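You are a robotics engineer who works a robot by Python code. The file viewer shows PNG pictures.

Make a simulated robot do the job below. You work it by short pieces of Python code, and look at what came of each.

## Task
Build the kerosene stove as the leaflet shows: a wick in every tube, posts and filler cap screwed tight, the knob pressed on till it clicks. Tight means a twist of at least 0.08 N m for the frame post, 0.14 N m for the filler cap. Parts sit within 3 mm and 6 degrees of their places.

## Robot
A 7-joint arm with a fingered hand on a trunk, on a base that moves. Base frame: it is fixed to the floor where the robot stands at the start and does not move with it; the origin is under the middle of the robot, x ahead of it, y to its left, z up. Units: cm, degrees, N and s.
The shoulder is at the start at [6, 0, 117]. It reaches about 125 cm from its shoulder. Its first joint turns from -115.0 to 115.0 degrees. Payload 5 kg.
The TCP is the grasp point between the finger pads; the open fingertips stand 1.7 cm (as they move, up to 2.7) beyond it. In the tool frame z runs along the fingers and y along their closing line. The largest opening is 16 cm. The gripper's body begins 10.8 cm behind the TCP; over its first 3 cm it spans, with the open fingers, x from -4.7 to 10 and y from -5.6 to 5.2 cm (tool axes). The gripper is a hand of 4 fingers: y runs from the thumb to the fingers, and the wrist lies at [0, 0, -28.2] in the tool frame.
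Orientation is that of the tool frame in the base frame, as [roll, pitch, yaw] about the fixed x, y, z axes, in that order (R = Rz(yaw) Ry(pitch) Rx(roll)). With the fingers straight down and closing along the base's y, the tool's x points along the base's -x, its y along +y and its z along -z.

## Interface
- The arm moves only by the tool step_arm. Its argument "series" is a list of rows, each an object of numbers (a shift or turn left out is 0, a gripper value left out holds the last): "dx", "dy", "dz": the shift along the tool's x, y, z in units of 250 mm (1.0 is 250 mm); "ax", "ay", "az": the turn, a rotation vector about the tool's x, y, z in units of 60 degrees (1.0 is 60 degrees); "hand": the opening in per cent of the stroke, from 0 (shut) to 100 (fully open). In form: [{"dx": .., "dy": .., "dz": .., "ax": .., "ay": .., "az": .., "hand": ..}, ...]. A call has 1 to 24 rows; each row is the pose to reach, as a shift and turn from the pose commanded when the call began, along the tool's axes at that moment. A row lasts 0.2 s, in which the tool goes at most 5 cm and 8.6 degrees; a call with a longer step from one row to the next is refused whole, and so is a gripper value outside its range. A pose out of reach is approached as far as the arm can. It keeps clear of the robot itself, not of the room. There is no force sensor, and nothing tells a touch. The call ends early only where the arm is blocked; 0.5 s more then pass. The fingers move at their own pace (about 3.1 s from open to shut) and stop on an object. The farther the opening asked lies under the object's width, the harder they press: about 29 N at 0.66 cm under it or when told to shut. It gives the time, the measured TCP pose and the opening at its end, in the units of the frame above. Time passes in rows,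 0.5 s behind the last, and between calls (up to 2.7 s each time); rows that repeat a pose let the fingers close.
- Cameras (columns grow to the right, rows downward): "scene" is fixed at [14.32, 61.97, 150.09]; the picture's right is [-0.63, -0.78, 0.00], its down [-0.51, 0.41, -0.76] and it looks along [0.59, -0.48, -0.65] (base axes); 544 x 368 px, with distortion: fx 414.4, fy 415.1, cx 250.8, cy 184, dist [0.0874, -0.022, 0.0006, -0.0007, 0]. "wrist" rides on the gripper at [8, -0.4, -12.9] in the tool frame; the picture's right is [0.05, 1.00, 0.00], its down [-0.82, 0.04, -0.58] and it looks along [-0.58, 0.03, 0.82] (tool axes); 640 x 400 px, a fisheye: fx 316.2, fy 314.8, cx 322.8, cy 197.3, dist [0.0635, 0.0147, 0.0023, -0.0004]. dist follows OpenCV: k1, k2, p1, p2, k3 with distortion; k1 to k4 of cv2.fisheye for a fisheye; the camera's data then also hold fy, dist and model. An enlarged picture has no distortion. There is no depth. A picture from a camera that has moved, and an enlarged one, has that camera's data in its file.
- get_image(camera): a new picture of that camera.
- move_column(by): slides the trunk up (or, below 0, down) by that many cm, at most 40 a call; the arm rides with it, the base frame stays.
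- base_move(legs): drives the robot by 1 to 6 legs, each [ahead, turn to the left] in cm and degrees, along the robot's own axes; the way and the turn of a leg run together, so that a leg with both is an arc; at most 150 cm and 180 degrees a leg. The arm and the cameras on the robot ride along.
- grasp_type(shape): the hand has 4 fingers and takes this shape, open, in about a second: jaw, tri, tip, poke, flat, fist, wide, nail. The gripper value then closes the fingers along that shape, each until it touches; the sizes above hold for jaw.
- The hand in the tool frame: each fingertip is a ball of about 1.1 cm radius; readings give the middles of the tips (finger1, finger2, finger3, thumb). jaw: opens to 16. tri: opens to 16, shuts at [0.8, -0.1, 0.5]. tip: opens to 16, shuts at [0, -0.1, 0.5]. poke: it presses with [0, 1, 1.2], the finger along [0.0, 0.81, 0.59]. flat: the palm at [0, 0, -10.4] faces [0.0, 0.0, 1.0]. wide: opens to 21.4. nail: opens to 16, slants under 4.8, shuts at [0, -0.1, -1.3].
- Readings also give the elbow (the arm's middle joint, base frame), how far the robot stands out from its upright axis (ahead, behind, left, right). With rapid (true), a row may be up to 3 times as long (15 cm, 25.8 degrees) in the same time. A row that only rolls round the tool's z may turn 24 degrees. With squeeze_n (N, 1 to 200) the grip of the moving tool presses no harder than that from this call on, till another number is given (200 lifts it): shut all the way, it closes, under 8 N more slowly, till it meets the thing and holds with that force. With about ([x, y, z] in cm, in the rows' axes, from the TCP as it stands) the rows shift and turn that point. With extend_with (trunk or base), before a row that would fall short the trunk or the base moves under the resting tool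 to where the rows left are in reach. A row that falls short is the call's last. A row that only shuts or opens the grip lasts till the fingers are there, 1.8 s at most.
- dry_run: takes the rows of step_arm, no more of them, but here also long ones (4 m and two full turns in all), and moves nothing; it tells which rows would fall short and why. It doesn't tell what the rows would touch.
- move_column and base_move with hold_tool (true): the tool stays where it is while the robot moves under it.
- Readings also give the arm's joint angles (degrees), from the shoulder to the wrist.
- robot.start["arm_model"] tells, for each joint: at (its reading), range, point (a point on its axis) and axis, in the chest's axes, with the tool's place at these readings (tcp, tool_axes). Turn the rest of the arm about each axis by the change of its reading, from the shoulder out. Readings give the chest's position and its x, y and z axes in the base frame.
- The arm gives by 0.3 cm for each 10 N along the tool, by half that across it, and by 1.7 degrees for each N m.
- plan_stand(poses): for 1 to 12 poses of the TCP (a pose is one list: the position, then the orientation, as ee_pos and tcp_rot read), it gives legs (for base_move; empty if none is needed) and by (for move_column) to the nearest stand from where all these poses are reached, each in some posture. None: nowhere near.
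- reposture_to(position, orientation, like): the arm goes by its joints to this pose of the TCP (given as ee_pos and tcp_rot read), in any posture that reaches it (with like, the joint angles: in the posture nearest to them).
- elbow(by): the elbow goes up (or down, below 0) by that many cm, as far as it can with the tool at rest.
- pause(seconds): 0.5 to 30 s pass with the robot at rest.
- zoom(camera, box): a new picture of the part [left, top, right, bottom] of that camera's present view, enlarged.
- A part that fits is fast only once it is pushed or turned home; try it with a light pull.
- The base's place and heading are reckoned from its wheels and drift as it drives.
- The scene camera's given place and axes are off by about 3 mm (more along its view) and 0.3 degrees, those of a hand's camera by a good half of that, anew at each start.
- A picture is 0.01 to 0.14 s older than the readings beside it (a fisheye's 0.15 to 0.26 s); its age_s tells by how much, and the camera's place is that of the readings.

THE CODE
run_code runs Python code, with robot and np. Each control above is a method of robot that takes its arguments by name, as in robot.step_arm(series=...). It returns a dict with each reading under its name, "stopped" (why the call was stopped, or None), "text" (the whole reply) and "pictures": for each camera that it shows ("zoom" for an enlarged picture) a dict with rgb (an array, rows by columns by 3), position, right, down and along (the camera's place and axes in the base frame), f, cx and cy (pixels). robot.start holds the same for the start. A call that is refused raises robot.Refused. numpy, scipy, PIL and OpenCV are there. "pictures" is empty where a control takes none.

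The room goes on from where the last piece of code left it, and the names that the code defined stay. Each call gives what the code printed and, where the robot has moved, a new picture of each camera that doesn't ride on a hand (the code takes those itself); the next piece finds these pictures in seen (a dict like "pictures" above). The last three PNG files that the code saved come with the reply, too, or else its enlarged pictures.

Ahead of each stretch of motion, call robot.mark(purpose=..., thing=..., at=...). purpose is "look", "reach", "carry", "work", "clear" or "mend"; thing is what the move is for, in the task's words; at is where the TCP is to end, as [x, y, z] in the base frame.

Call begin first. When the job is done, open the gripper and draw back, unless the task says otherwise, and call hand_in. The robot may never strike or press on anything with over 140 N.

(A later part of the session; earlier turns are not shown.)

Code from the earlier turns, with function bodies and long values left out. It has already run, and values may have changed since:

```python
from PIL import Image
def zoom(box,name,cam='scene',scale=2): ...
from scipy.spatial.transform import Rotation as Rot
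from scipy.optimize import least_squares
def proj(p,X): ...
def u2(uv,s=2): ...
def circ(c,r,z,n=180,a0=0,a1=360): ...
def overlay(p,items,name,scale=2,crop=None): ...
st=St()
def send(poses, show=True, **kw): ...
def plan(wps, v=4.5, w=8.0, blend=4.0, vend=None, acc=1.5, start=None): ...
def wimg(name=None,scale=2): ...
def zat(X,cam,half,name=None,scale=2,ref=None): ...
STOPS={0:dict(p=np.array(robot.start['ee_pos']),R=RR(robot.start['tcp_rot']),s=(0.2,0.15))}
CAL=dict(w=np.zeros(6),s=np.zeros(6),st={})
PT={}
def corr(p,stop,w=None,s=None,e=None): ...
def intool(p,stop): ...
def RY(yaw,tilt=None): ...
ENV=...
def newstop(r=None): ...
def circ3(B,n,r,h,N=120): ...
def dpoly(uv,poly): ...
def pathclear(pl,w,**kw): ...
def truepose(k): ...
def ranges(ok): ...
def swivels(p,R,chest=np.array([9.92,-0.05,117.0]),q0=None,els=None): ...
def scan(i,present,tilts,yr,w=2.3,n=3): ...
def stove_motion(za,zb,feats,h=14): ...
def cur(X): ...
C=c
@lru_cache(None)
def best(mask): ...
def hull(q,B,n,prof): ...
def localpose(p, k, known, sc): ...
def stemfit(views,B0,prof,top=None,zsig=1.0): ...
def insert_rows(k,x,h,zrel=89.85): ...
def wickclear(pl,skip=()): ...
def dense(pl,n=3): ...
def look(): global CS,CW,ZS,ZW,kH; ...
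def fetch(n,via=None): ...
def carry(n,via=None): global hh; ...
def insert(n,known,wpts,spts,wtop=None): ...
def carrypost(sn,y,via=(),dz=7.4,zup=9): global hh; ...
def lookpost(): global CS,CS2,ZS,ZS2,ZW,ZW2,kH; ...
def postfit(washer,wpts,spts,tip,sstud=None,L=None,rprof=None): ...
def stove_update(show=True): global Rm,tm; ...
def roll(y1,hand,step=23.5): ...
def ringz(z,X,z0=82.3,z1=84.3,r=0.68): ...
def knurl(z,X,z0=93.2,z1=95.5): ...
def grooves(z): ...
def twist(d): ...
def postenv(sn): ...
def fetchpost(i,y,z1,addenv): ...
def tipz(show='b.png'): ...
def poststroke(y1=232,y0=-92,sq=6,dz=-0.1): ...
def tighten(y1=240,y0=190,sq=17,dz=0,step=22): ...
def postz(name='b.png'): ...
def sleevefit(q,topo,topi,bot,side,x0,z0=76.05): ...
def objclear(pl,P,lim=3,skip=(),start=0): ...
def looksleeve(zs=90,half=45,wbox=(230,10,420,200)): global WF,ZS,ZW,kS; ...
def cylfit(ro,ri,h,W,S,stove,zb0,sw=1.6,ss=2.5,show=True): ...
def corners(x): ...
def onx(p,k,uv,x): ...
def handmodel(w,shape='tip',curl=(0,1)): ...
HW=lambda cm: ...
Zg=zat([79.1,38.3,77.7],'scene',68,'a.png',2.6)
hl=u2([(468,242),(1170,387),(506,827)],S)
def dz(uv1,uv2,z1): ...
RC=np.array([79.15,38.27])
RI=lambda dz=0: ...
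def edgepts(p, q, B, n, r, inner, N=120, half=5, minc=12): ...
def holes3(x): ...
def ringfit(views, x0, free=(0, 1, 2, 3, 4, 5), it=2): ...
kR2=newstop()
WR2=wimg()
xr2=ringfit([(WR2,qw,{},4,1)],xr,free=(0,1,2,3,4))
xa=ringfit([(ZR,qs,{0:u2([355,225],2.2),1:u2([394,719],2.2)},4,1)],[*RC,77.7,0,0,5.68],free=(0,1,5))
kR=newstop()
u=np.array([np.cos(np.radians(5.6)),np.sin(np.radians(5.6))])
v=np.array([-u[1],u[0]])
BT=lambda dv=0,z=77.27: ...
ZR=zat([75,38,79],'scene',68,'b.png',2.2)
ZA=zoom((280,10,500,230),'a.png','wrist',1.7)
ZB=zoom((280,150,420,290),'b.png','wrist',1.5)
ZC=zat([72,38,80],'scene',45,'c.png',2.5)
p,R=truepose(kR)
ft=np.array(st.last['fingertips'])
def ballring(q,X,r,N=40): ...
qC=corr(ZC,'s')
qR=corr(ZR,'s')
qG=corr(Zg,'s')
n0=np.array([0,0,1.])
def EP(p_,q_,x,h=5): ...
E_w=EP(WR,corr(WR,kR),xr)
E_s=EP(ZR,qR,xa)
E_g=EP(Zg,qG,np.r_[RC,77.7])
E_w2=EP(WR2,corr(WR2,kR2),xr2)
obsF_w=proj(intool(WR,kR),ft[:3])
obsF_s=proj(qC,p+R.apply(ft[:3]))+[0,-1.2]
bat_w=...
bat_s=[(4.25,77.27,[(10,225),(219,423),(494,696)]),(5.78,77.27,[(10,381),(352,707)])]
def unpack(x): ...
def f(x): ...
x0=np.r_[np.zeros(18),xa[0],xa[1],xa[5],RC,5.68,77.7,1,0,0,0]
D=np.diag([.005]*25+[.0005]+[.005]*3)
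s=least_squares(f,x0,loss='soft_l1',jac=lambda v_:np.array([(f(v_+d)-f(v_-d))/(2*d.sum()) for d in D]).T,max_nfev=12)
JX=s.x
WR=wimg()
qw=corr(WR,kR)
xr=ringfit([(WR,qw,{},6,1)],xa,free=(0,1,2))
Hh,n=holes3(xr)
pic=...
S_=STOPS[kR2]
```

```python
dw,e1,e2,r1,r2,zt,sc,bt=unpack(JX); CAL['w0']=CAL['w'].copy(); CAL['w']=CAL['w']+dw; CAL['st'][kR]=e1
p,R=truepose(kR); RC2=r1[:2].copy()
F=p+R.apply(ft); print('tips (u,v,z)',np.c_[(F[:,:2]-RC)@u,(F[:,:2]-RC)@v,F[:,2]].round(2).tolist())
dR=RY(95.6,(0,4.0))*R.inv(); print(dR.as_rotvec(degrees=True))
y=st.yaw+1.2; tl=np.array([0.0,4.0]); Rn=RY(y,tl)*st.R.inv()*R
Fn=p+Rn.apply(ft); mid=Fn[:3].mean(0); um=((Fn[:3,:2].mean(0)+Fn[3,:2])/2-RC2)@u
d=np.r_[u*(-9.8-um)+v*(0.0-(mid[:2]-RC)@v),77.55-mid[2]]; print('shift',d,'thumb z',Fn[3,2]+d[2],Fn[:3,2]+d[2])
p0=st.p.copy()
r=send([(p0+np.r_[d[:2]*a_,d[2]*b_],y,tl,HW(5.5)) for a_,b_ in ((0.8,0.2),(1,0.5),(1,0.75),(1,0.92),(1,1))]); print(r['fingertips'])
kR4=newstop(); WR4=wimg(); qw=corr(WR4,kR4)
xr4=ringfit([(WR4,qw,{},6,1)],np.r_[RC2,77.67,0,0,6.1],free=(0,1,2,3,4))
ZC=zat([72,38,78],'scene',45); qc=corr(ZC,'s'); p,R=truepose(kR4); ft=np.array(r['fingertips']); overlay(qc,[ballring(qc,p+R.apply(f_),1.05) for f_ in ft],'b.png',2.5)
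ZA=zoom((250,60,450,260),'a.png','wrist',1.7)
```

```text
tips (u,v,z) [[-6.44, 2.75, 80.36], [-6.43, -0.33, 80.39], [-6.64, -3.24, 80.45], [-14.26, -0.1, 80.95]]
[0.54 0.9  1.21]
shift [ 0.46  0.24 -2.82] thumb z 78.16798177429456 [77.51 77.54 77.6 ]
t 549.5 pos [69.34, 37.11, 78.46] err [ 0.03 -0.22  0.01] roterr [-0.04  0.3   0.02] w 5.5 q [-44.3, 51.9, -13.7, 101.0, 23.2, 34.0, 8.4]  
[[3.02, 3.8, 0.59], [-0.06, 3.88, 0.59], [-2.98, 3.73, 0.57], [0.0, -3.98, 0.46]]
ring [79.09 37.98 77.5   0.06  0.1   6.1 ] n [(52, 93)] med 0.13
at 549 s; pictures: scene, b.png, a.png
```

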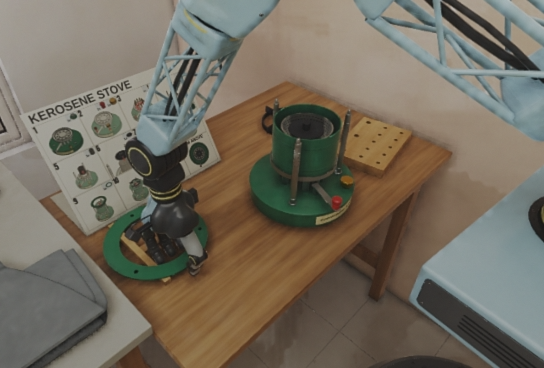

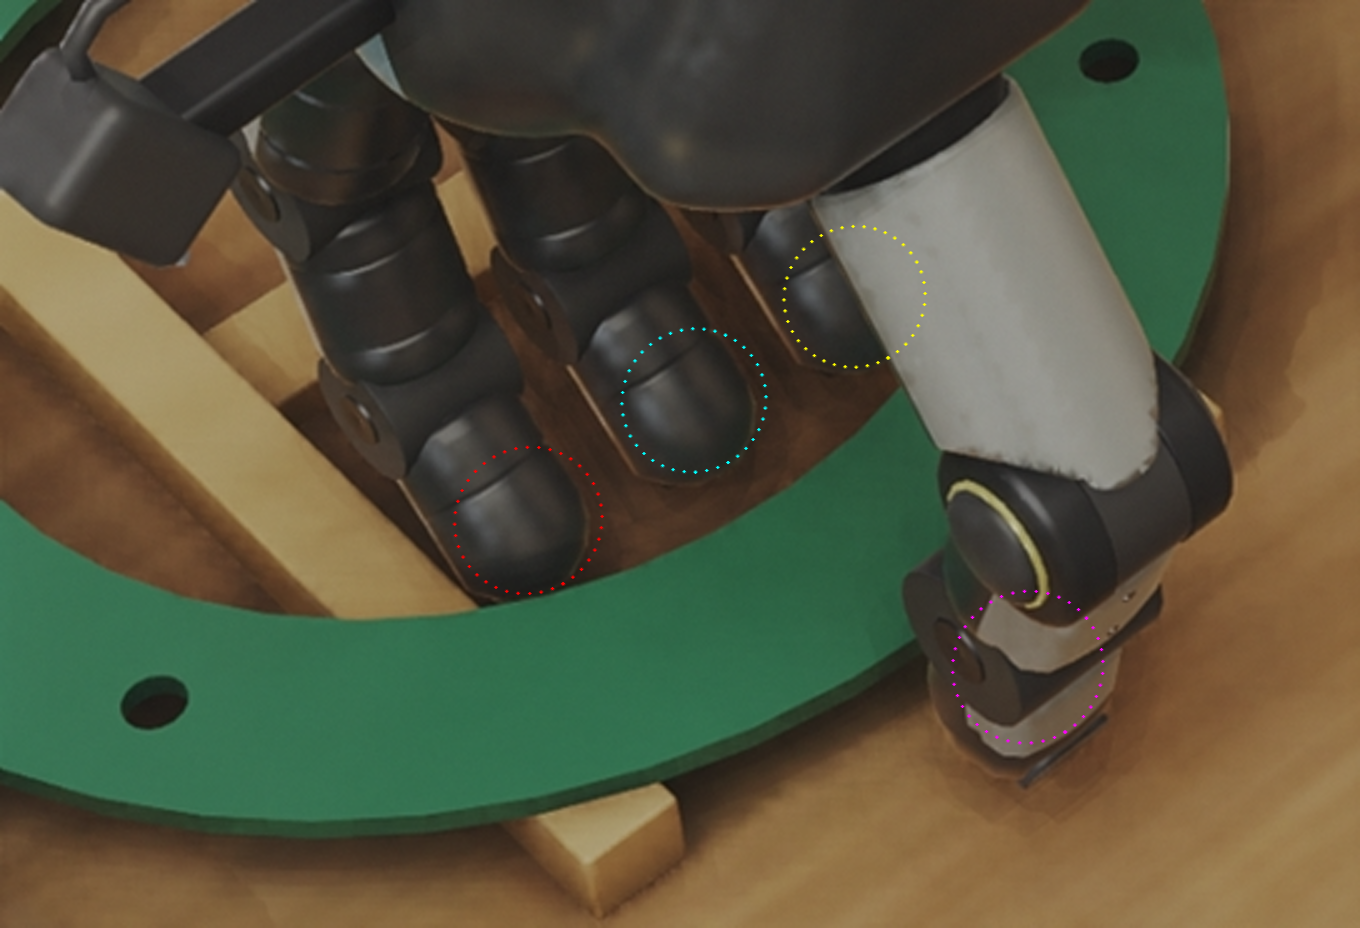

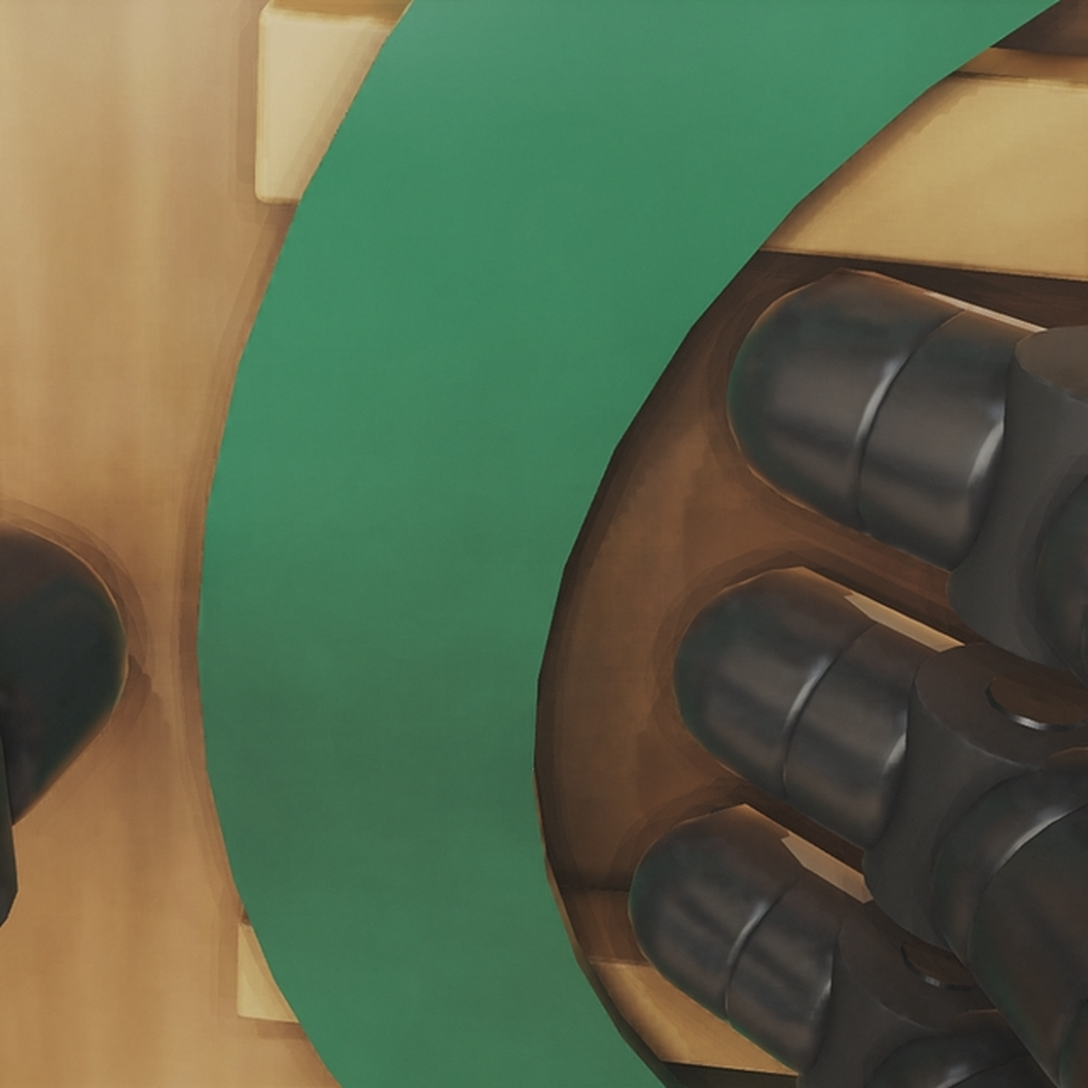

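```python
tl=np.array([0.0,3.2]); p0=st.p.copy()
r=send([(p0+[0.05,-0.02,-0.3],y,tl,HW(5.5)),(p0+[0.05,-0.02,-0.52],y,tl,HW(5.5))]); print(r['fingertips'])
def ringrel(x0,free=(0,1,2,3,4),half=6):
    global kR4,WR4
    kR4=newstop(); WR4=wimg(); qw=corr(WR4,kR4); x=ringfit([(WR4,qw,{},half,1)],x0,free=free,it=3); p,R=truepose(kR4); n=holes3(x)[1]
    F=p+R.apply(np.array(st.last['fingertips'])); h=(F-x[:3])@n; rad=np.linalg.norm(F-x[:3]-np.outer(h,n),axis=1); print('tips over ring top',h.round(2),'radius',rad.round(2))
    overlay(qw,[circ3(x[:3],n,11.78,0),circ3(x[:3],n,8.33,0),holes3(x)[0]],'a.png'); return x
xr4=ringrel(xr4)
ZC=zat([72,38,78],'scene',45,'b.png',2.5)
```

```text
t 550.2 pos [69.48, 37.16, 78.07] err [ 0.12 -0.15  0.14] roterr [ 0.02 -0.2   0.02] w 5.5 q [-44.6, 51.9, -13.7, 101.8, 23.4, 32.0, 8.4]  
[[3.02, 3.8, 0.59], [-0.06, 3.88, 0.59], [-2.98, 3.73, 0.57], [0.0, -3.98, 0.46]]
ring [79.06 38.06 77.63  0.11  0.05  6.1 ] n [(51, 87)] med 0.13
tips over ring top [-0.36 -0.36 -0.32  0.18] radius [ 6.71  5.78  6.52 13.62]
at 550 s; pictures: scene, a.png, b.png
```

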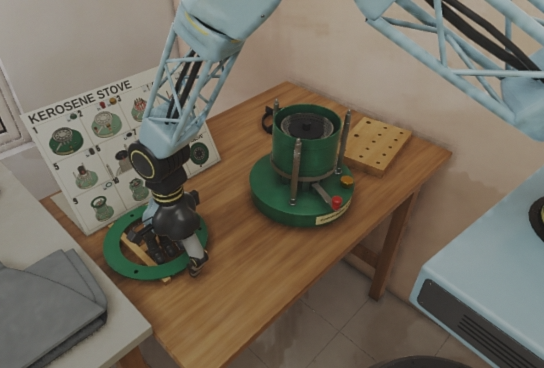

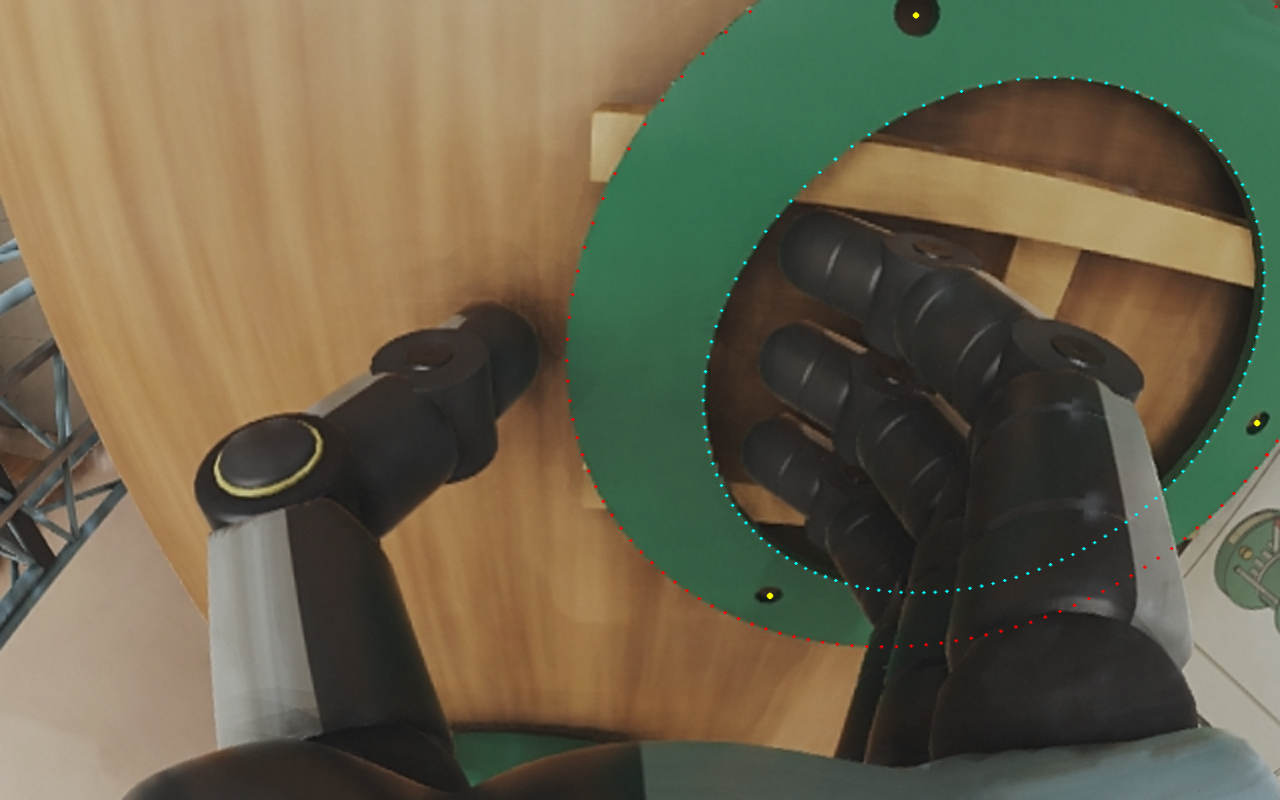

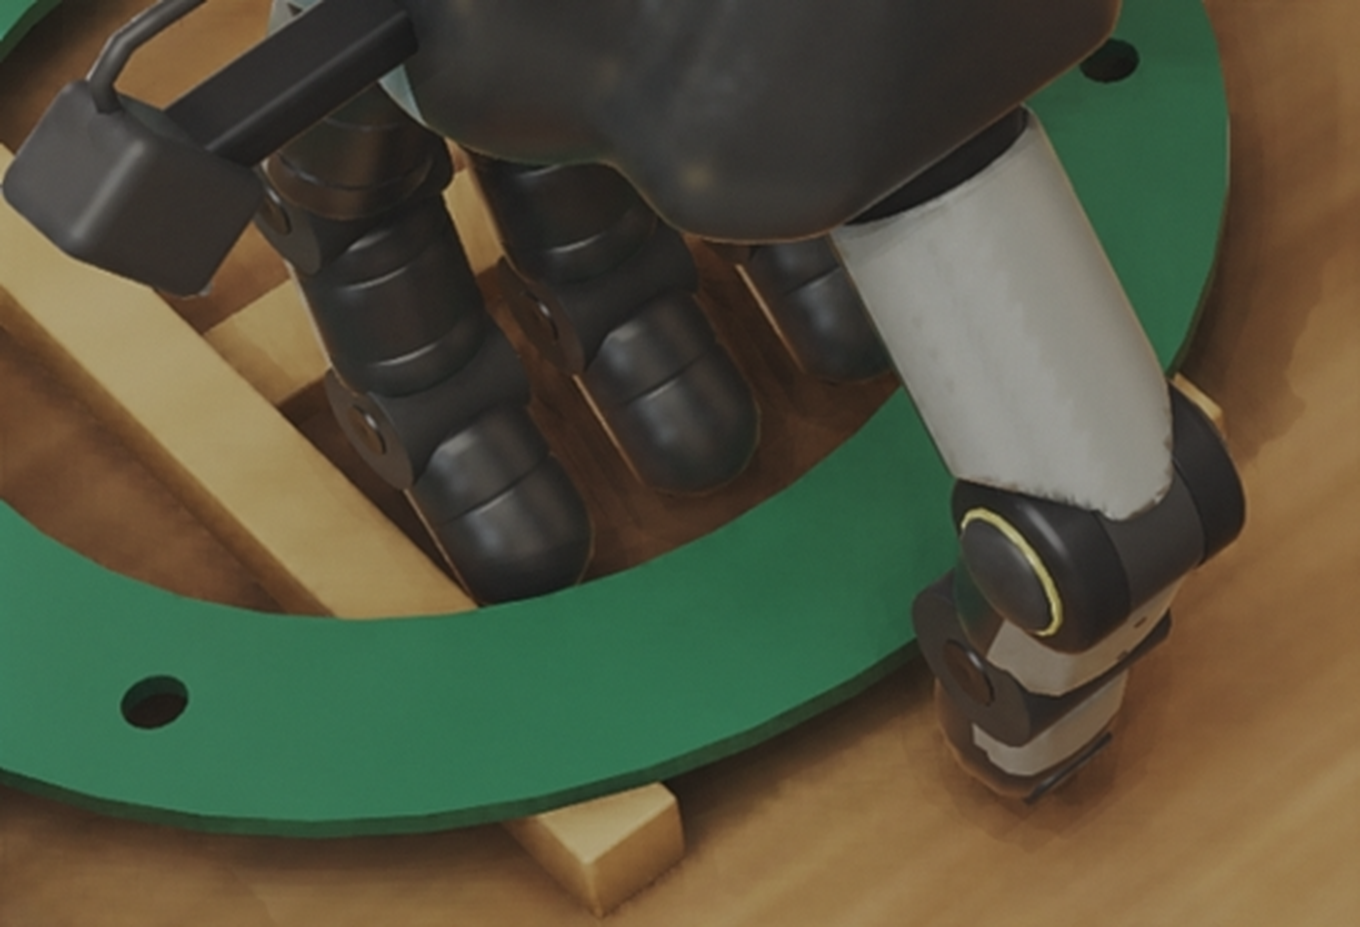

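```python
g=st.p.copy()
r=send([(g,y,tl,0),(g,y,tl,0)],squeeze_n=200); print(r['fingertips'])
xr5=ringrel(xr4); ZC=zat([72,38,78],'scene',45,'b.png',2.5)
```

```text
t 551.9 pos [69.44, 37.22, 78.01] err [ 0.08 -0.09  0.08] roterr [ 0.04 -0.3   0.12] w 3.2 q [-44.6, 51.9, -13.7, 101.7, 23.4, 32.0, 8.4]  
[[3.0, 2.96, 0.73], [-0.01, 2.21, 0.76], [-3.05, 2.84, 0.71], [-0.02, -3.15, 0.45]]
ring [79.04 38.04 77.64  0.06  0.09  6.1 ] n [(48, 91)] med 0.12
tips over ring top [-0.52 -0.51 -0.49  0.06] radius [ 7.5   7.46  7.34 12.8 ]
at 552 s; pictures: scene, a.png, b.png
```

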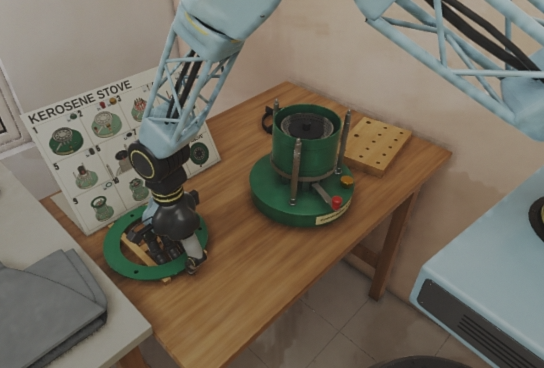

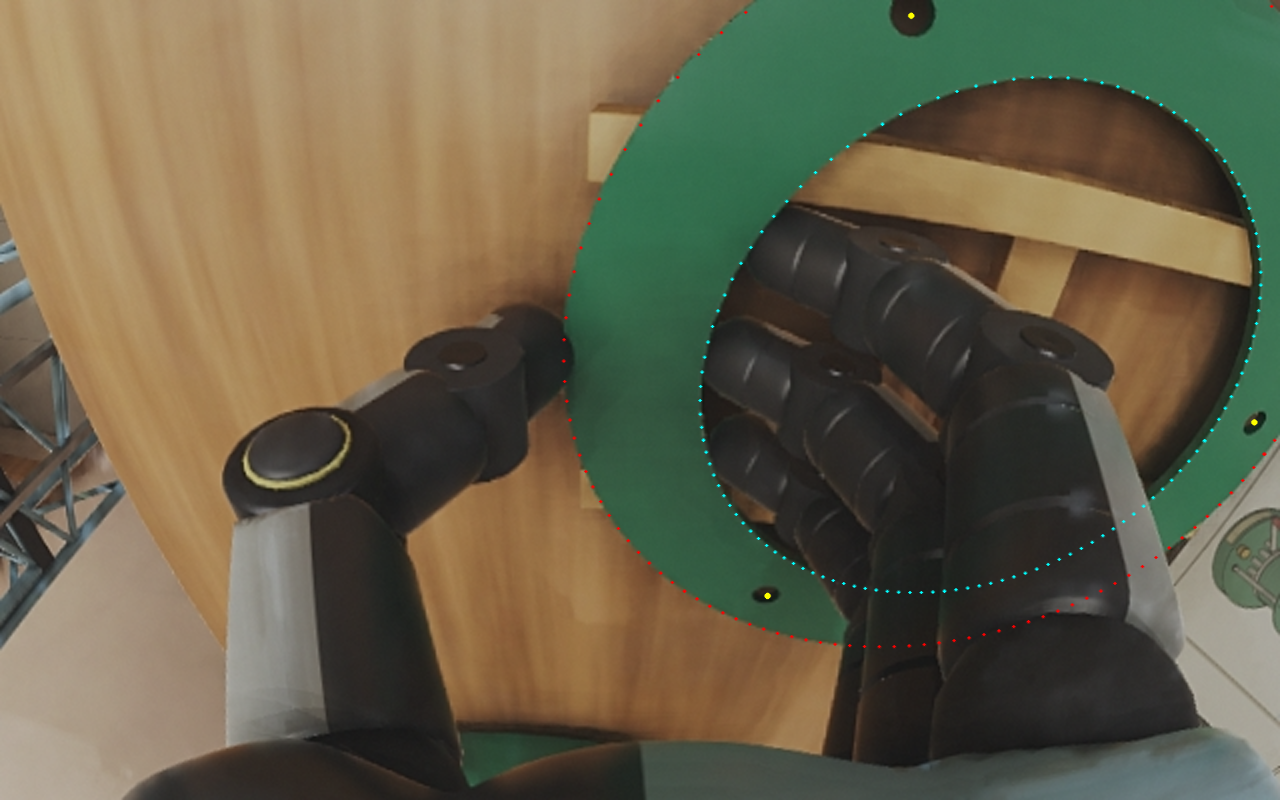

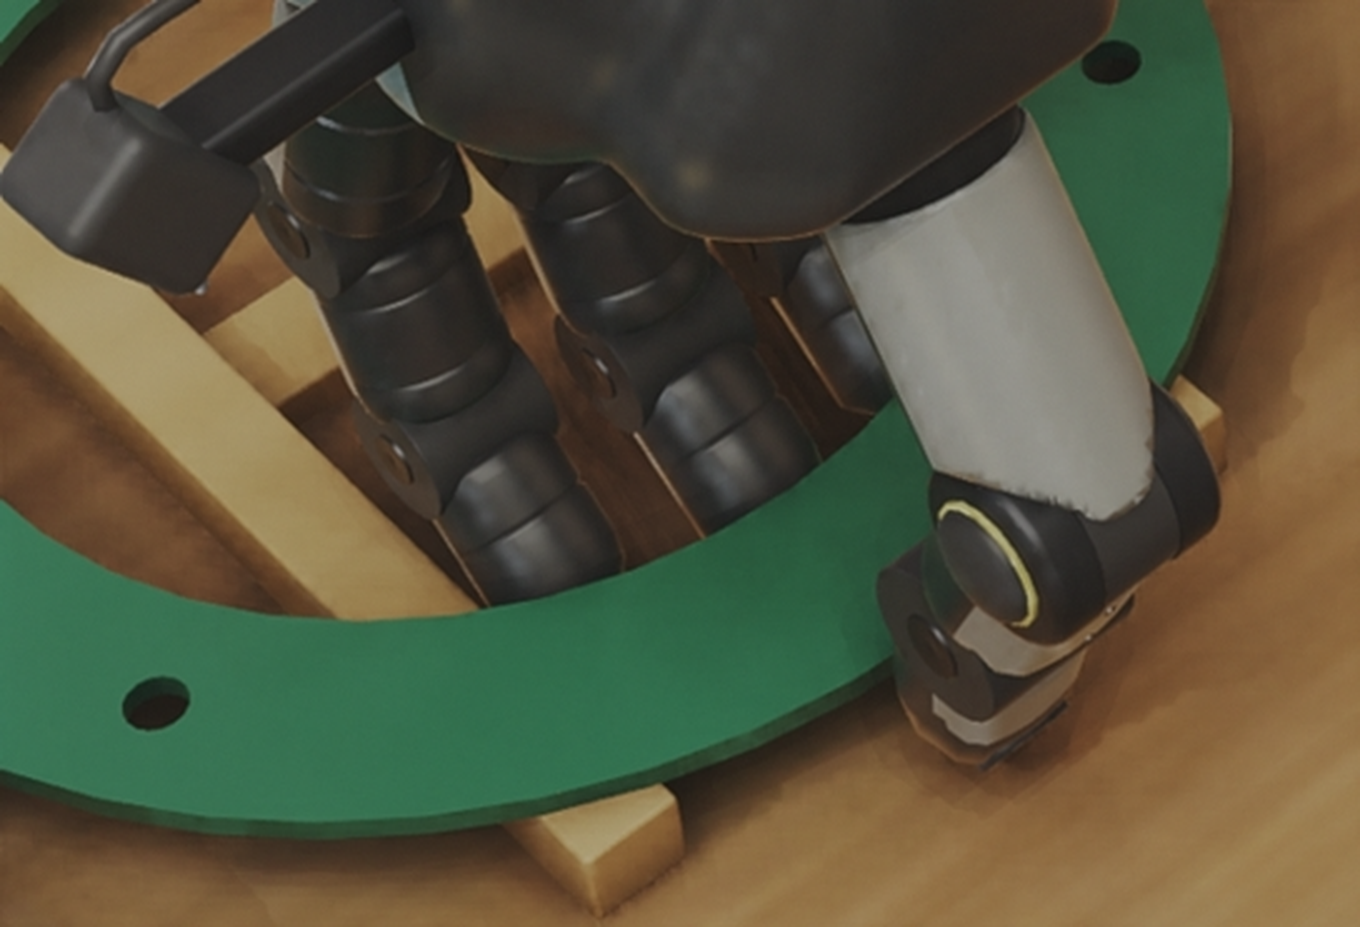

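```python
p0=st.p.copy()
r=send([(p0+[-0.1*d,0,d],y,tl+[0,-1.0*d],0) for d in (0.3,0.8,1.4,2.0)]); print(r['fingertips']); tl=st.tilt.copy()
ZR=zat([77,38,79],'scene',68); qs=corr(ZR,'s')
best=None
for sag in (0,2,4,5.5):
    x0=xr5+[-0.2,0,2.0+10*np.sin(np.radians(2-sag)),0,sag-2,0]; n=holes3(x0)[1]; W_=wimg(); k_=newstop(); m=len(edgepts(W_,corr(W_,k_),x0[:3],n,11.78,False,half=4))+len(edgepts(W_,corr(W_,k_),x0[:3],n,8.33,True,half=4)); print(sag,m)
    if best is None or m>best[0]: best=(m,x0)
xr6=ringrel(best[1]); n=holes3(xr6)[1]; overlay(qs,[circ3(xr6[:3],n,11.78,0),circ3(xr6[:3],n,8.33,0),holes3(xr6)[0]],'b.png',2.2)
```

```text
t 553.2 pos [69.27, 37.29, 79.96] err [ 0.11 -0.02  0.03] roterr [0.06 0.31 0.02] w 3.24 q [-45.5, 49.5, -14.3, 103.6, 23.0, 31.1, 9.0]  
[[3.01, 2.87, 0.69], [-0.04, 2.11, 0.63], [-2.95, 2.7, 0.62], [0.01, -2.81, 0.27]]
0 102
2 138
4 139
5.5 118
ring [78.91 38.03 79.41  0.11  1.56  6.1 ] n [(49, 90)] med 0.14
tips over ring top [-0.41 -0.34 -0.32  0.02] radius [ 7.61  7.56  7.41 12.48]
at 553 s; pictures: scene, a.png, b.png
```

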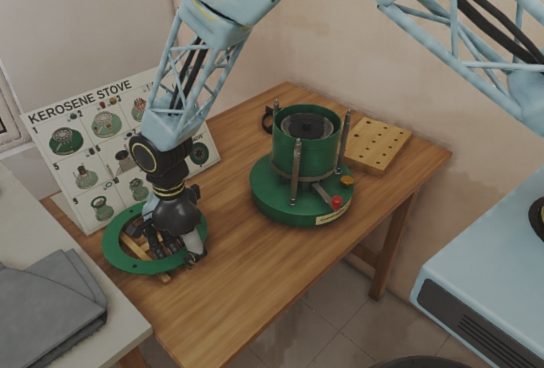

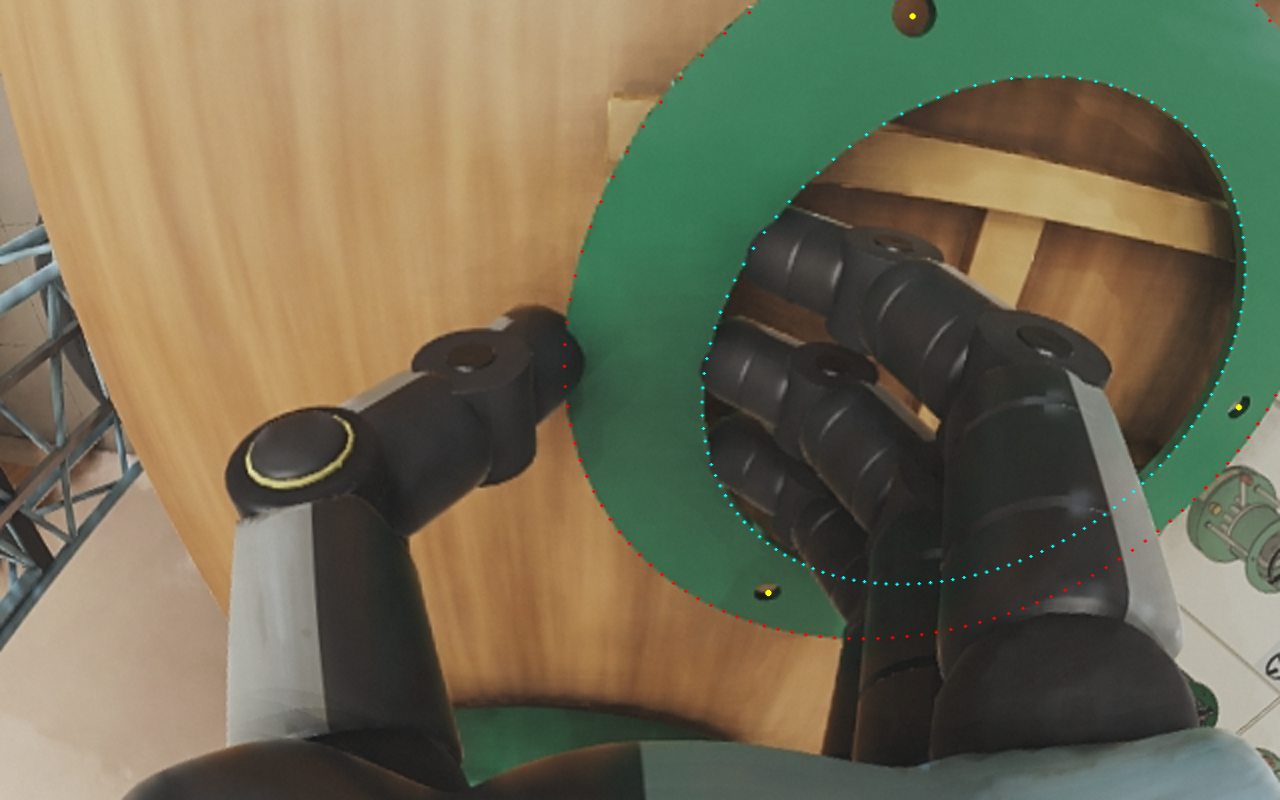

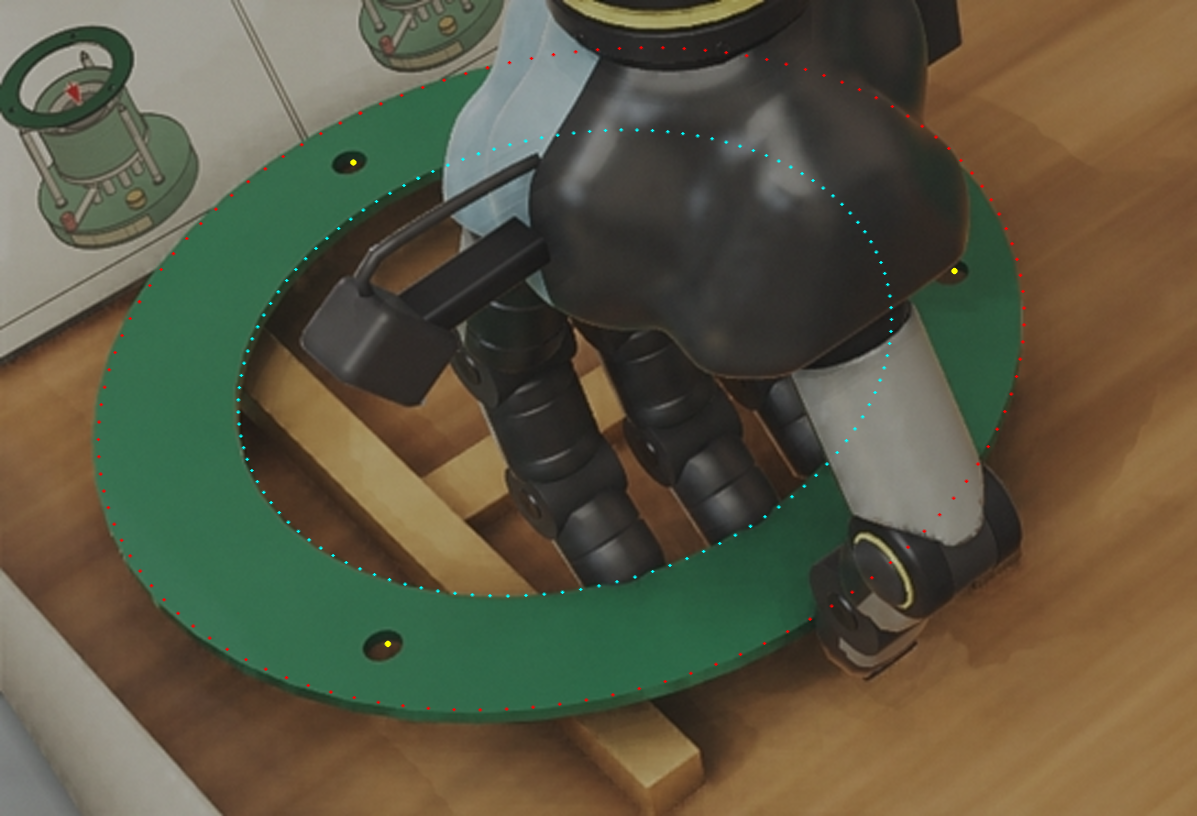

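```python
p,R=truepose(kR4); Rring=Rot.from_rotvec(np.radians([xr6[3],xr6[4],0]))*Rot.from_euler('z',6.1,degrees=True)
cT=R.inv().apply(xr6[:3]-p); RT=R.inv()*Rring; print('ring in tool',cT)
c=cur(C); tips=np.array([cur(PT[s_])[:2] for s_ in ('sC','sA','sB')]); aP=np.mean([(np.degrees(np.arctan2(*(t_-c)[::-1]))-k*120+180)%360-180 for k,t_ in enumerate(tips)]); print(c,tips.mean(0),aP)
def yt(R_):
    s=least_squares(lambda v_:(RY(v_[0],v_[1:])*R_.inv()).as_rotvec(degrees=True),[st.yaw,0,0]); return s.x[0],s.x[1:]
Rt=Rot.from_euler('z',aP,degrees=True)*RT.inv(); y2,t2=yt(Rt); print(y2,t2)
g=np.r_[c,101.15]-Rt.apply(cT)-np.array([0.05,-0.08,0]); p0=st.p.copy(); zu=g[2]+1.9
pl=plan([(np.array([68.5,36.5,93]),y,t2),(np.array([66,27,zu]),y2+0.7,t2),(np.r_[g[:2],zu],y2,t2),(g,y2,t2)],blend=[6,5,0.9],acc=0.8,vend=0.6,v=3.0)
ENV.pop('ring',None)
P=np.vstack([cT+RT.apply(circ([0,0],r_,-0.4,80)) for r_ in (8.33,9.2,10.1,11,11.78)])
c1=pathclear(dense(pl),3.4,shape='jaw',lim=3); c2=objclear(pl,P); print(len(pl),c1,c2,g)
print(objclear(pl[:-3],P))
```

```text
ring in tool [-0.43  9.67  0.3 ]
[70.32  0.08] [70.32  0.08] 3.8961423376768494
94.69493746860144 [-0.19 -0.03]
22 {'PA': 1.59, 'shieldS': 1.24, 'outerS': 2.84} {'counter': 2.23, 'leaflet': 2.84, 'PA': 0.76, 'PC': 0.75, 'PB': 0.77, 'shieldS': 2.33} [ 60.6   -0.21 101.44]
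{'counter': 2.23, 'leaflet': 2.84, 'PA': 2.65, 'PC': 2.65, 'PB': 2.65}
at 553 s; pictures: none, as the robot has not moved
```

```python
robot.mark(purpose='carry',thing='top ring',at=[g[0],g[1],100.1])
r=send([(p_,yy,tt,0) for p_,yy,tt in pl]); print(r['fingertips'])
xr7=ringrel(np.r_[c,101.15,0,0,aP]); n=holes3(xr7)[1]
ZR=zat([c[0],c[1],100],'scene',72); qs=corr(ZR,'s'); overlay(qs,[holes3(xr7)[0],np.c_[tips,[99.97]*3]],'b.png',2.6)
```

```text
t 558.1 pos [60.61, -0.47, 101.53] err [ 0.01 -0.26  0.09] roterr [ 0.01 -0.17  0.11] w 3.22 q [-29.3, 14.1, -32.6, 133.0, 12.5, 35.6, -17.6]  
[[3.01, 2.87, 0.69], [-0.04, 2.11, 0.63], [-2.95, 2.7, 0.62], [0.01, -2.81, 0.27]]
ring [ 70.33  -0.02 100.65  -0.66   2.13   3.9 ] n [(53, 78)] med 0.34
tips over ring top [-0.05 -0.03 -0.01  0.12] radius [ 7.64  7.62  7.49 12.55]
at 558 s; pictures: scene, a.png, b.png
```

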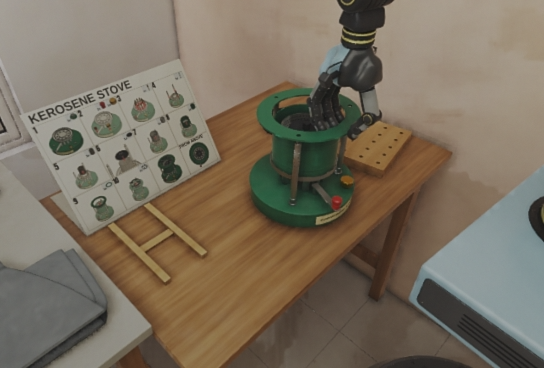

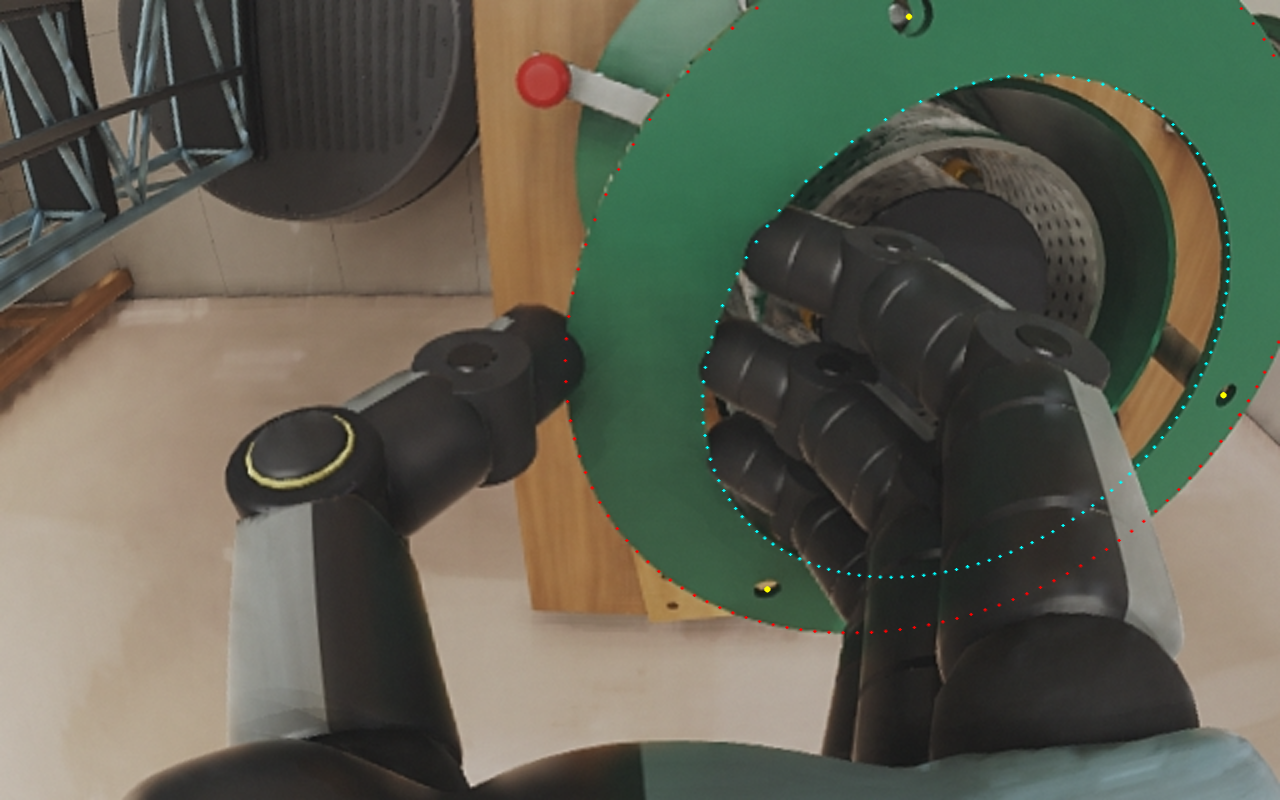

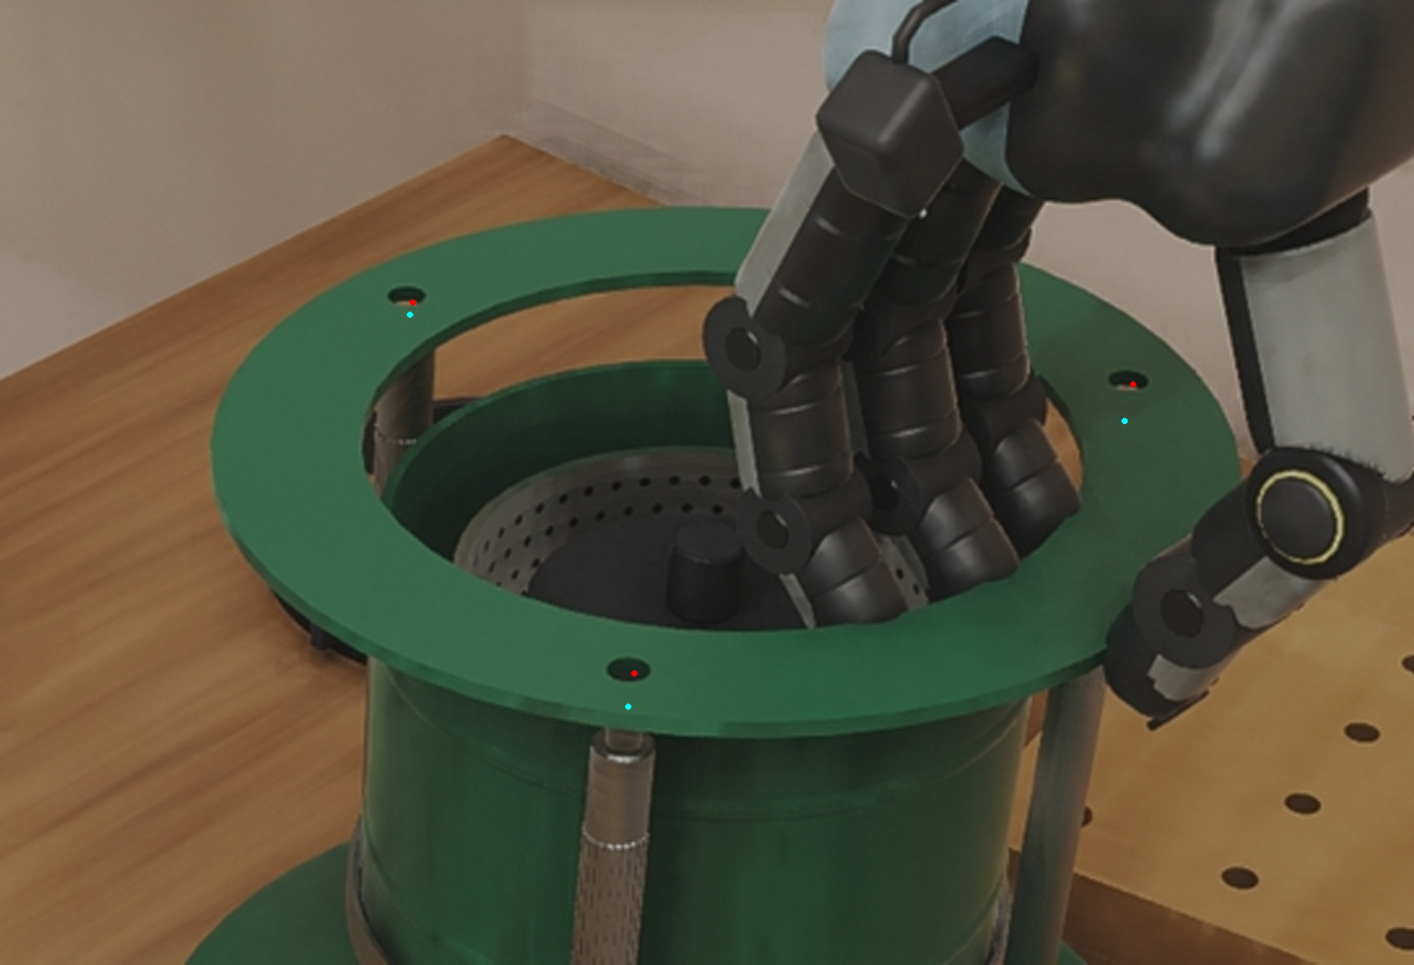

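```python
ZA=zoom((400,0,510,110),'a.png','wrist',1.5)
ZB=zoom((480,20,640,240),'c.png','wrist',1.5)
Zs1=zat(np.r_[tips[1],100],'scene',45); Zs0=zat(np.r_[tips[0],100],'scene',45); Zs2=zat(np.r_[tips[2],100],'scene',45)
def crop(Z,X,h=50,sc=4):
    uv=proj(corr(Z,'s'),X)[0]; o=(int(uv[0])-h,int(uv[1])-h); return o,np.array(Image.fromarray(Z['rgb']).crop((o[0],o[1],o[0]+2*h,o[1]+2*h)).resize((2*h*sc,2*h*sc),Image.BICUBIC))
CR=[crop(Z,np.r_[t_,100]) for Z,t_ in zip((Zs0,Zs1,Zs2),tips)]
Image.fromarray(np.hstack([a_[1] for a_ in CR])).save('b.png'); print(ZA['rgb'].shape,ZB['rgb'].shape)
```

```text
(640, 640, 3) (640, 640, 3)
at 558 s; pictures: a.png, c.png, b.png
```

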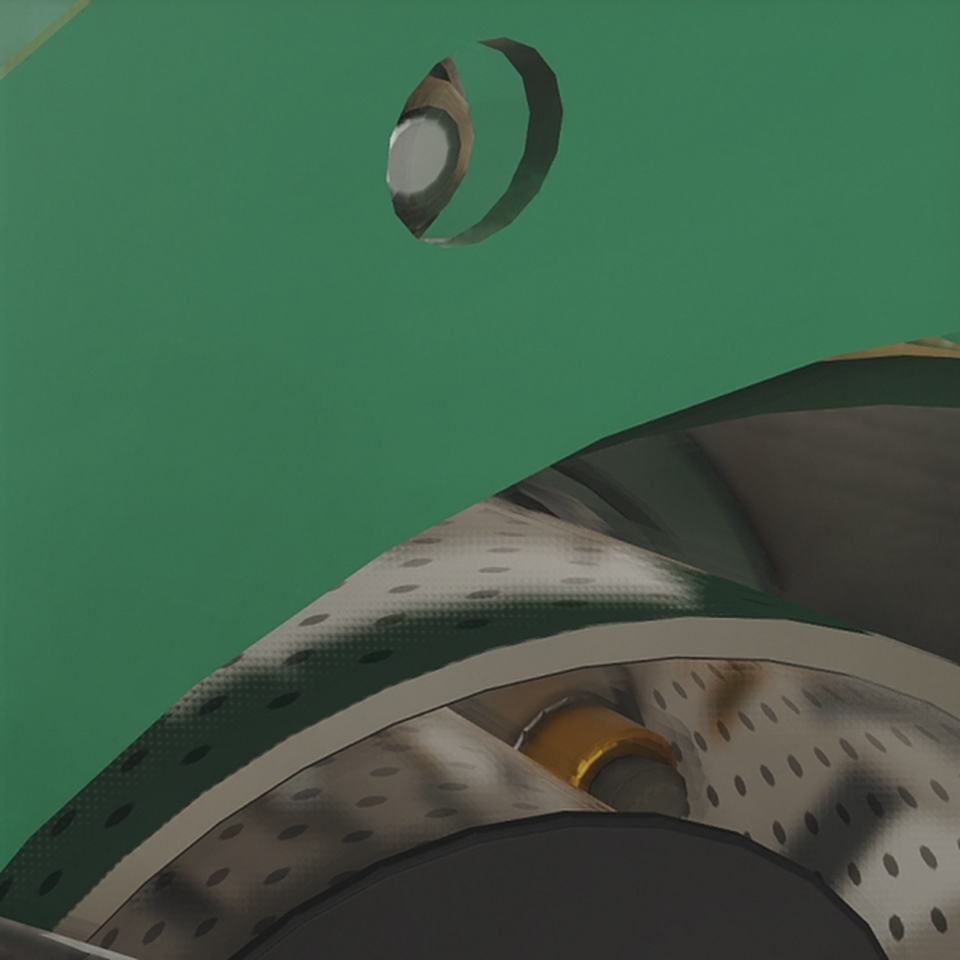

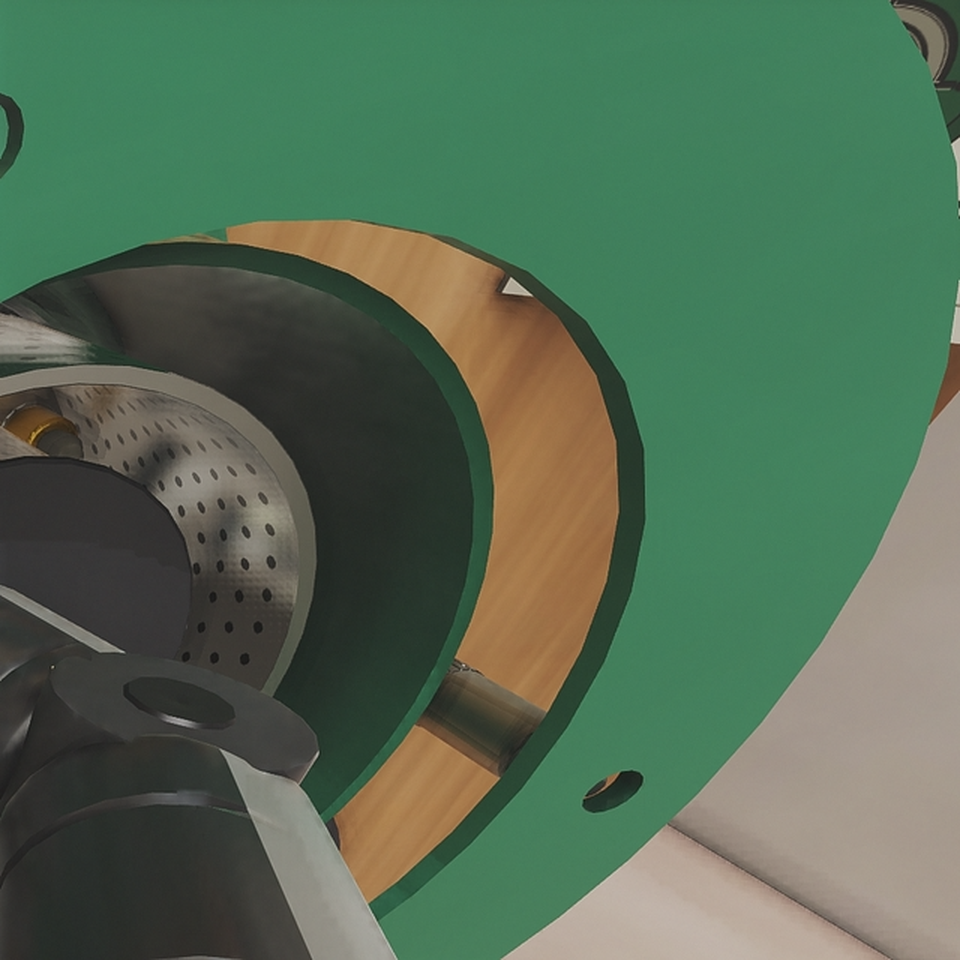

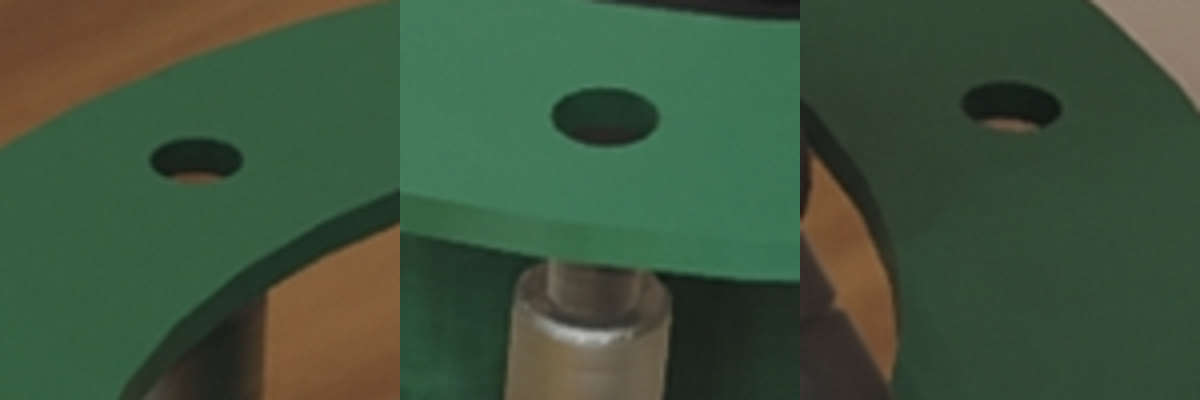

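```python
sh=[np.array(CR[i][0])+u2(uv,4) for i,uv in enumerate([(197,160),(206,117),(211,106)])]
def f(x):
    Hh,n=holes3(x[:6]); e=x[6:12]; qa,qb,qw=[corr(Z,kR4,e=e) for Z in (ZA,ZB,WR4)]; r=[e/np.r_[[0.15]*3,[0.3,0.3,0.6]]]
    cc=lambda q_,pts,s_,B,n_,rr:dpoly(u2(pts,s_),proj(q_,circ3(B,n_,rr,0,180)))
    r+=[(proj(qa,Hh[1])[0]-u2([476,143],1.5))/2,(proj(qa,np.r_[tips[1],99.98])[0]-u2([418,155],1.5))/3,(proj(qb,Hh[0])[0]-u2([612,791],1.5))/1.5,(proj(qw,Hh[2])[0]-u2([766,589]))/0.5]
    r+=[cc(qa,[(710,657),(450,705),(200,845)],1.5,np.r_[c,96.97],n0,5.74)/8,cc(qb,[(494,490),(200,242),(400,307),(440,690),(350,800)],1.5,np.r_[c,98.45],n0,7.89)/3]
    r+=[cc(qb,[(645,480),(530,275),(600,670),(450,865)],1.5,x[:3],n,8.33)/2.5,cc(qb,[(958,200),(920,455),(750,735),(560,910)],1.5,x[:3],n,11.77)/2.5,cc(qw,[(567,370),(640,578),(800,629)],2,x[:3],n,11.77)/0.8]
    r+=[(proj(corr(Z,'s'),Hh[i])[0]-sh[i])/0.7 for i,Z in enumerate((Zs0,Zs1,Zs2))]
    r+=[cc(qs,[(211,440),(1241,470),(700,207),(750,724)],2.6,x[:3],n,11.77)/1.0,cc(qs,[(700,271),(362,440),(760,631)],2.6,x[:3],n,8.33)/1.0]
    return np.concatenate(r)
D=np.diag([.005]*3+[.02]*3+[.005]*3+[.02]*3)
s=least_squares(f,np.r_[xr7,np.zeros(6)],jac=lambda v_:np.array([(f(v_+d)-f(v_-d))/(2*d.sum()) for d in D]).T); print(s.x,s.fun.std(),s.fun.round(1))
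xr8=s.x[:6]; CAL['st'][kR4]=s.x[6:]; Hh,n=holes3(xr8); print('holes',Hh,'\noffset',tips-Hh[:,:2],'gap',Hh[:,2]-0.4-99.98)
print('post A check',(proj(corr(Zs1,'s'),np.r_[tips[1],98.98])[0]-CR[1][0]+0.5)*4)
p,R=truepose(kR4); F=p+R.apply(np.array(st.last['fingertips'])); print('tips over ring top',(F-xr8[:3])@n,F[:,2])
```

```text
[ 70.31   0.16 100.83  -0.68   1.96   4.02   0.01   0.1   -0.07  -0.2   -0.37   0.34] 1.5821424141922165 [ 0.1  0.6 -0.5 -0.7 -1.2  0.6  0.4  0.1 -1.2 -0.3 -1.   1.4  0.   3.  -0.4 -0.6 -0.8  0.7  1.1  0.6  1.1  0.4 -1.1 -1.3 -0.4  0.2 -0.5  0.5  0.4 -0.8 -2.5
  8.7 -1.8  0.4  1.2  0.9  0.4  0.7 -0.2  0.7  0.1  0.2  0.9  0.1 -0.6 -0.9]
holes [[ 80.39   0.87 100.47]
 [ 64.66   8.54 100.92]
 [ 65.89  -8.92 101.09]] 
offset [[ 0.01 -0.11]
 [ 0.03 -0.05]
 [-0.   -0.09]] gap [0.09 0.54 0.71]
post A check [195.22 298.93]
tips over ring top [-0.27 -0.24 -0.21 -0.1 ] [100.77 100.85 100.88 101.16]
at 558 s; pictures: none, as the robot has not moved
```

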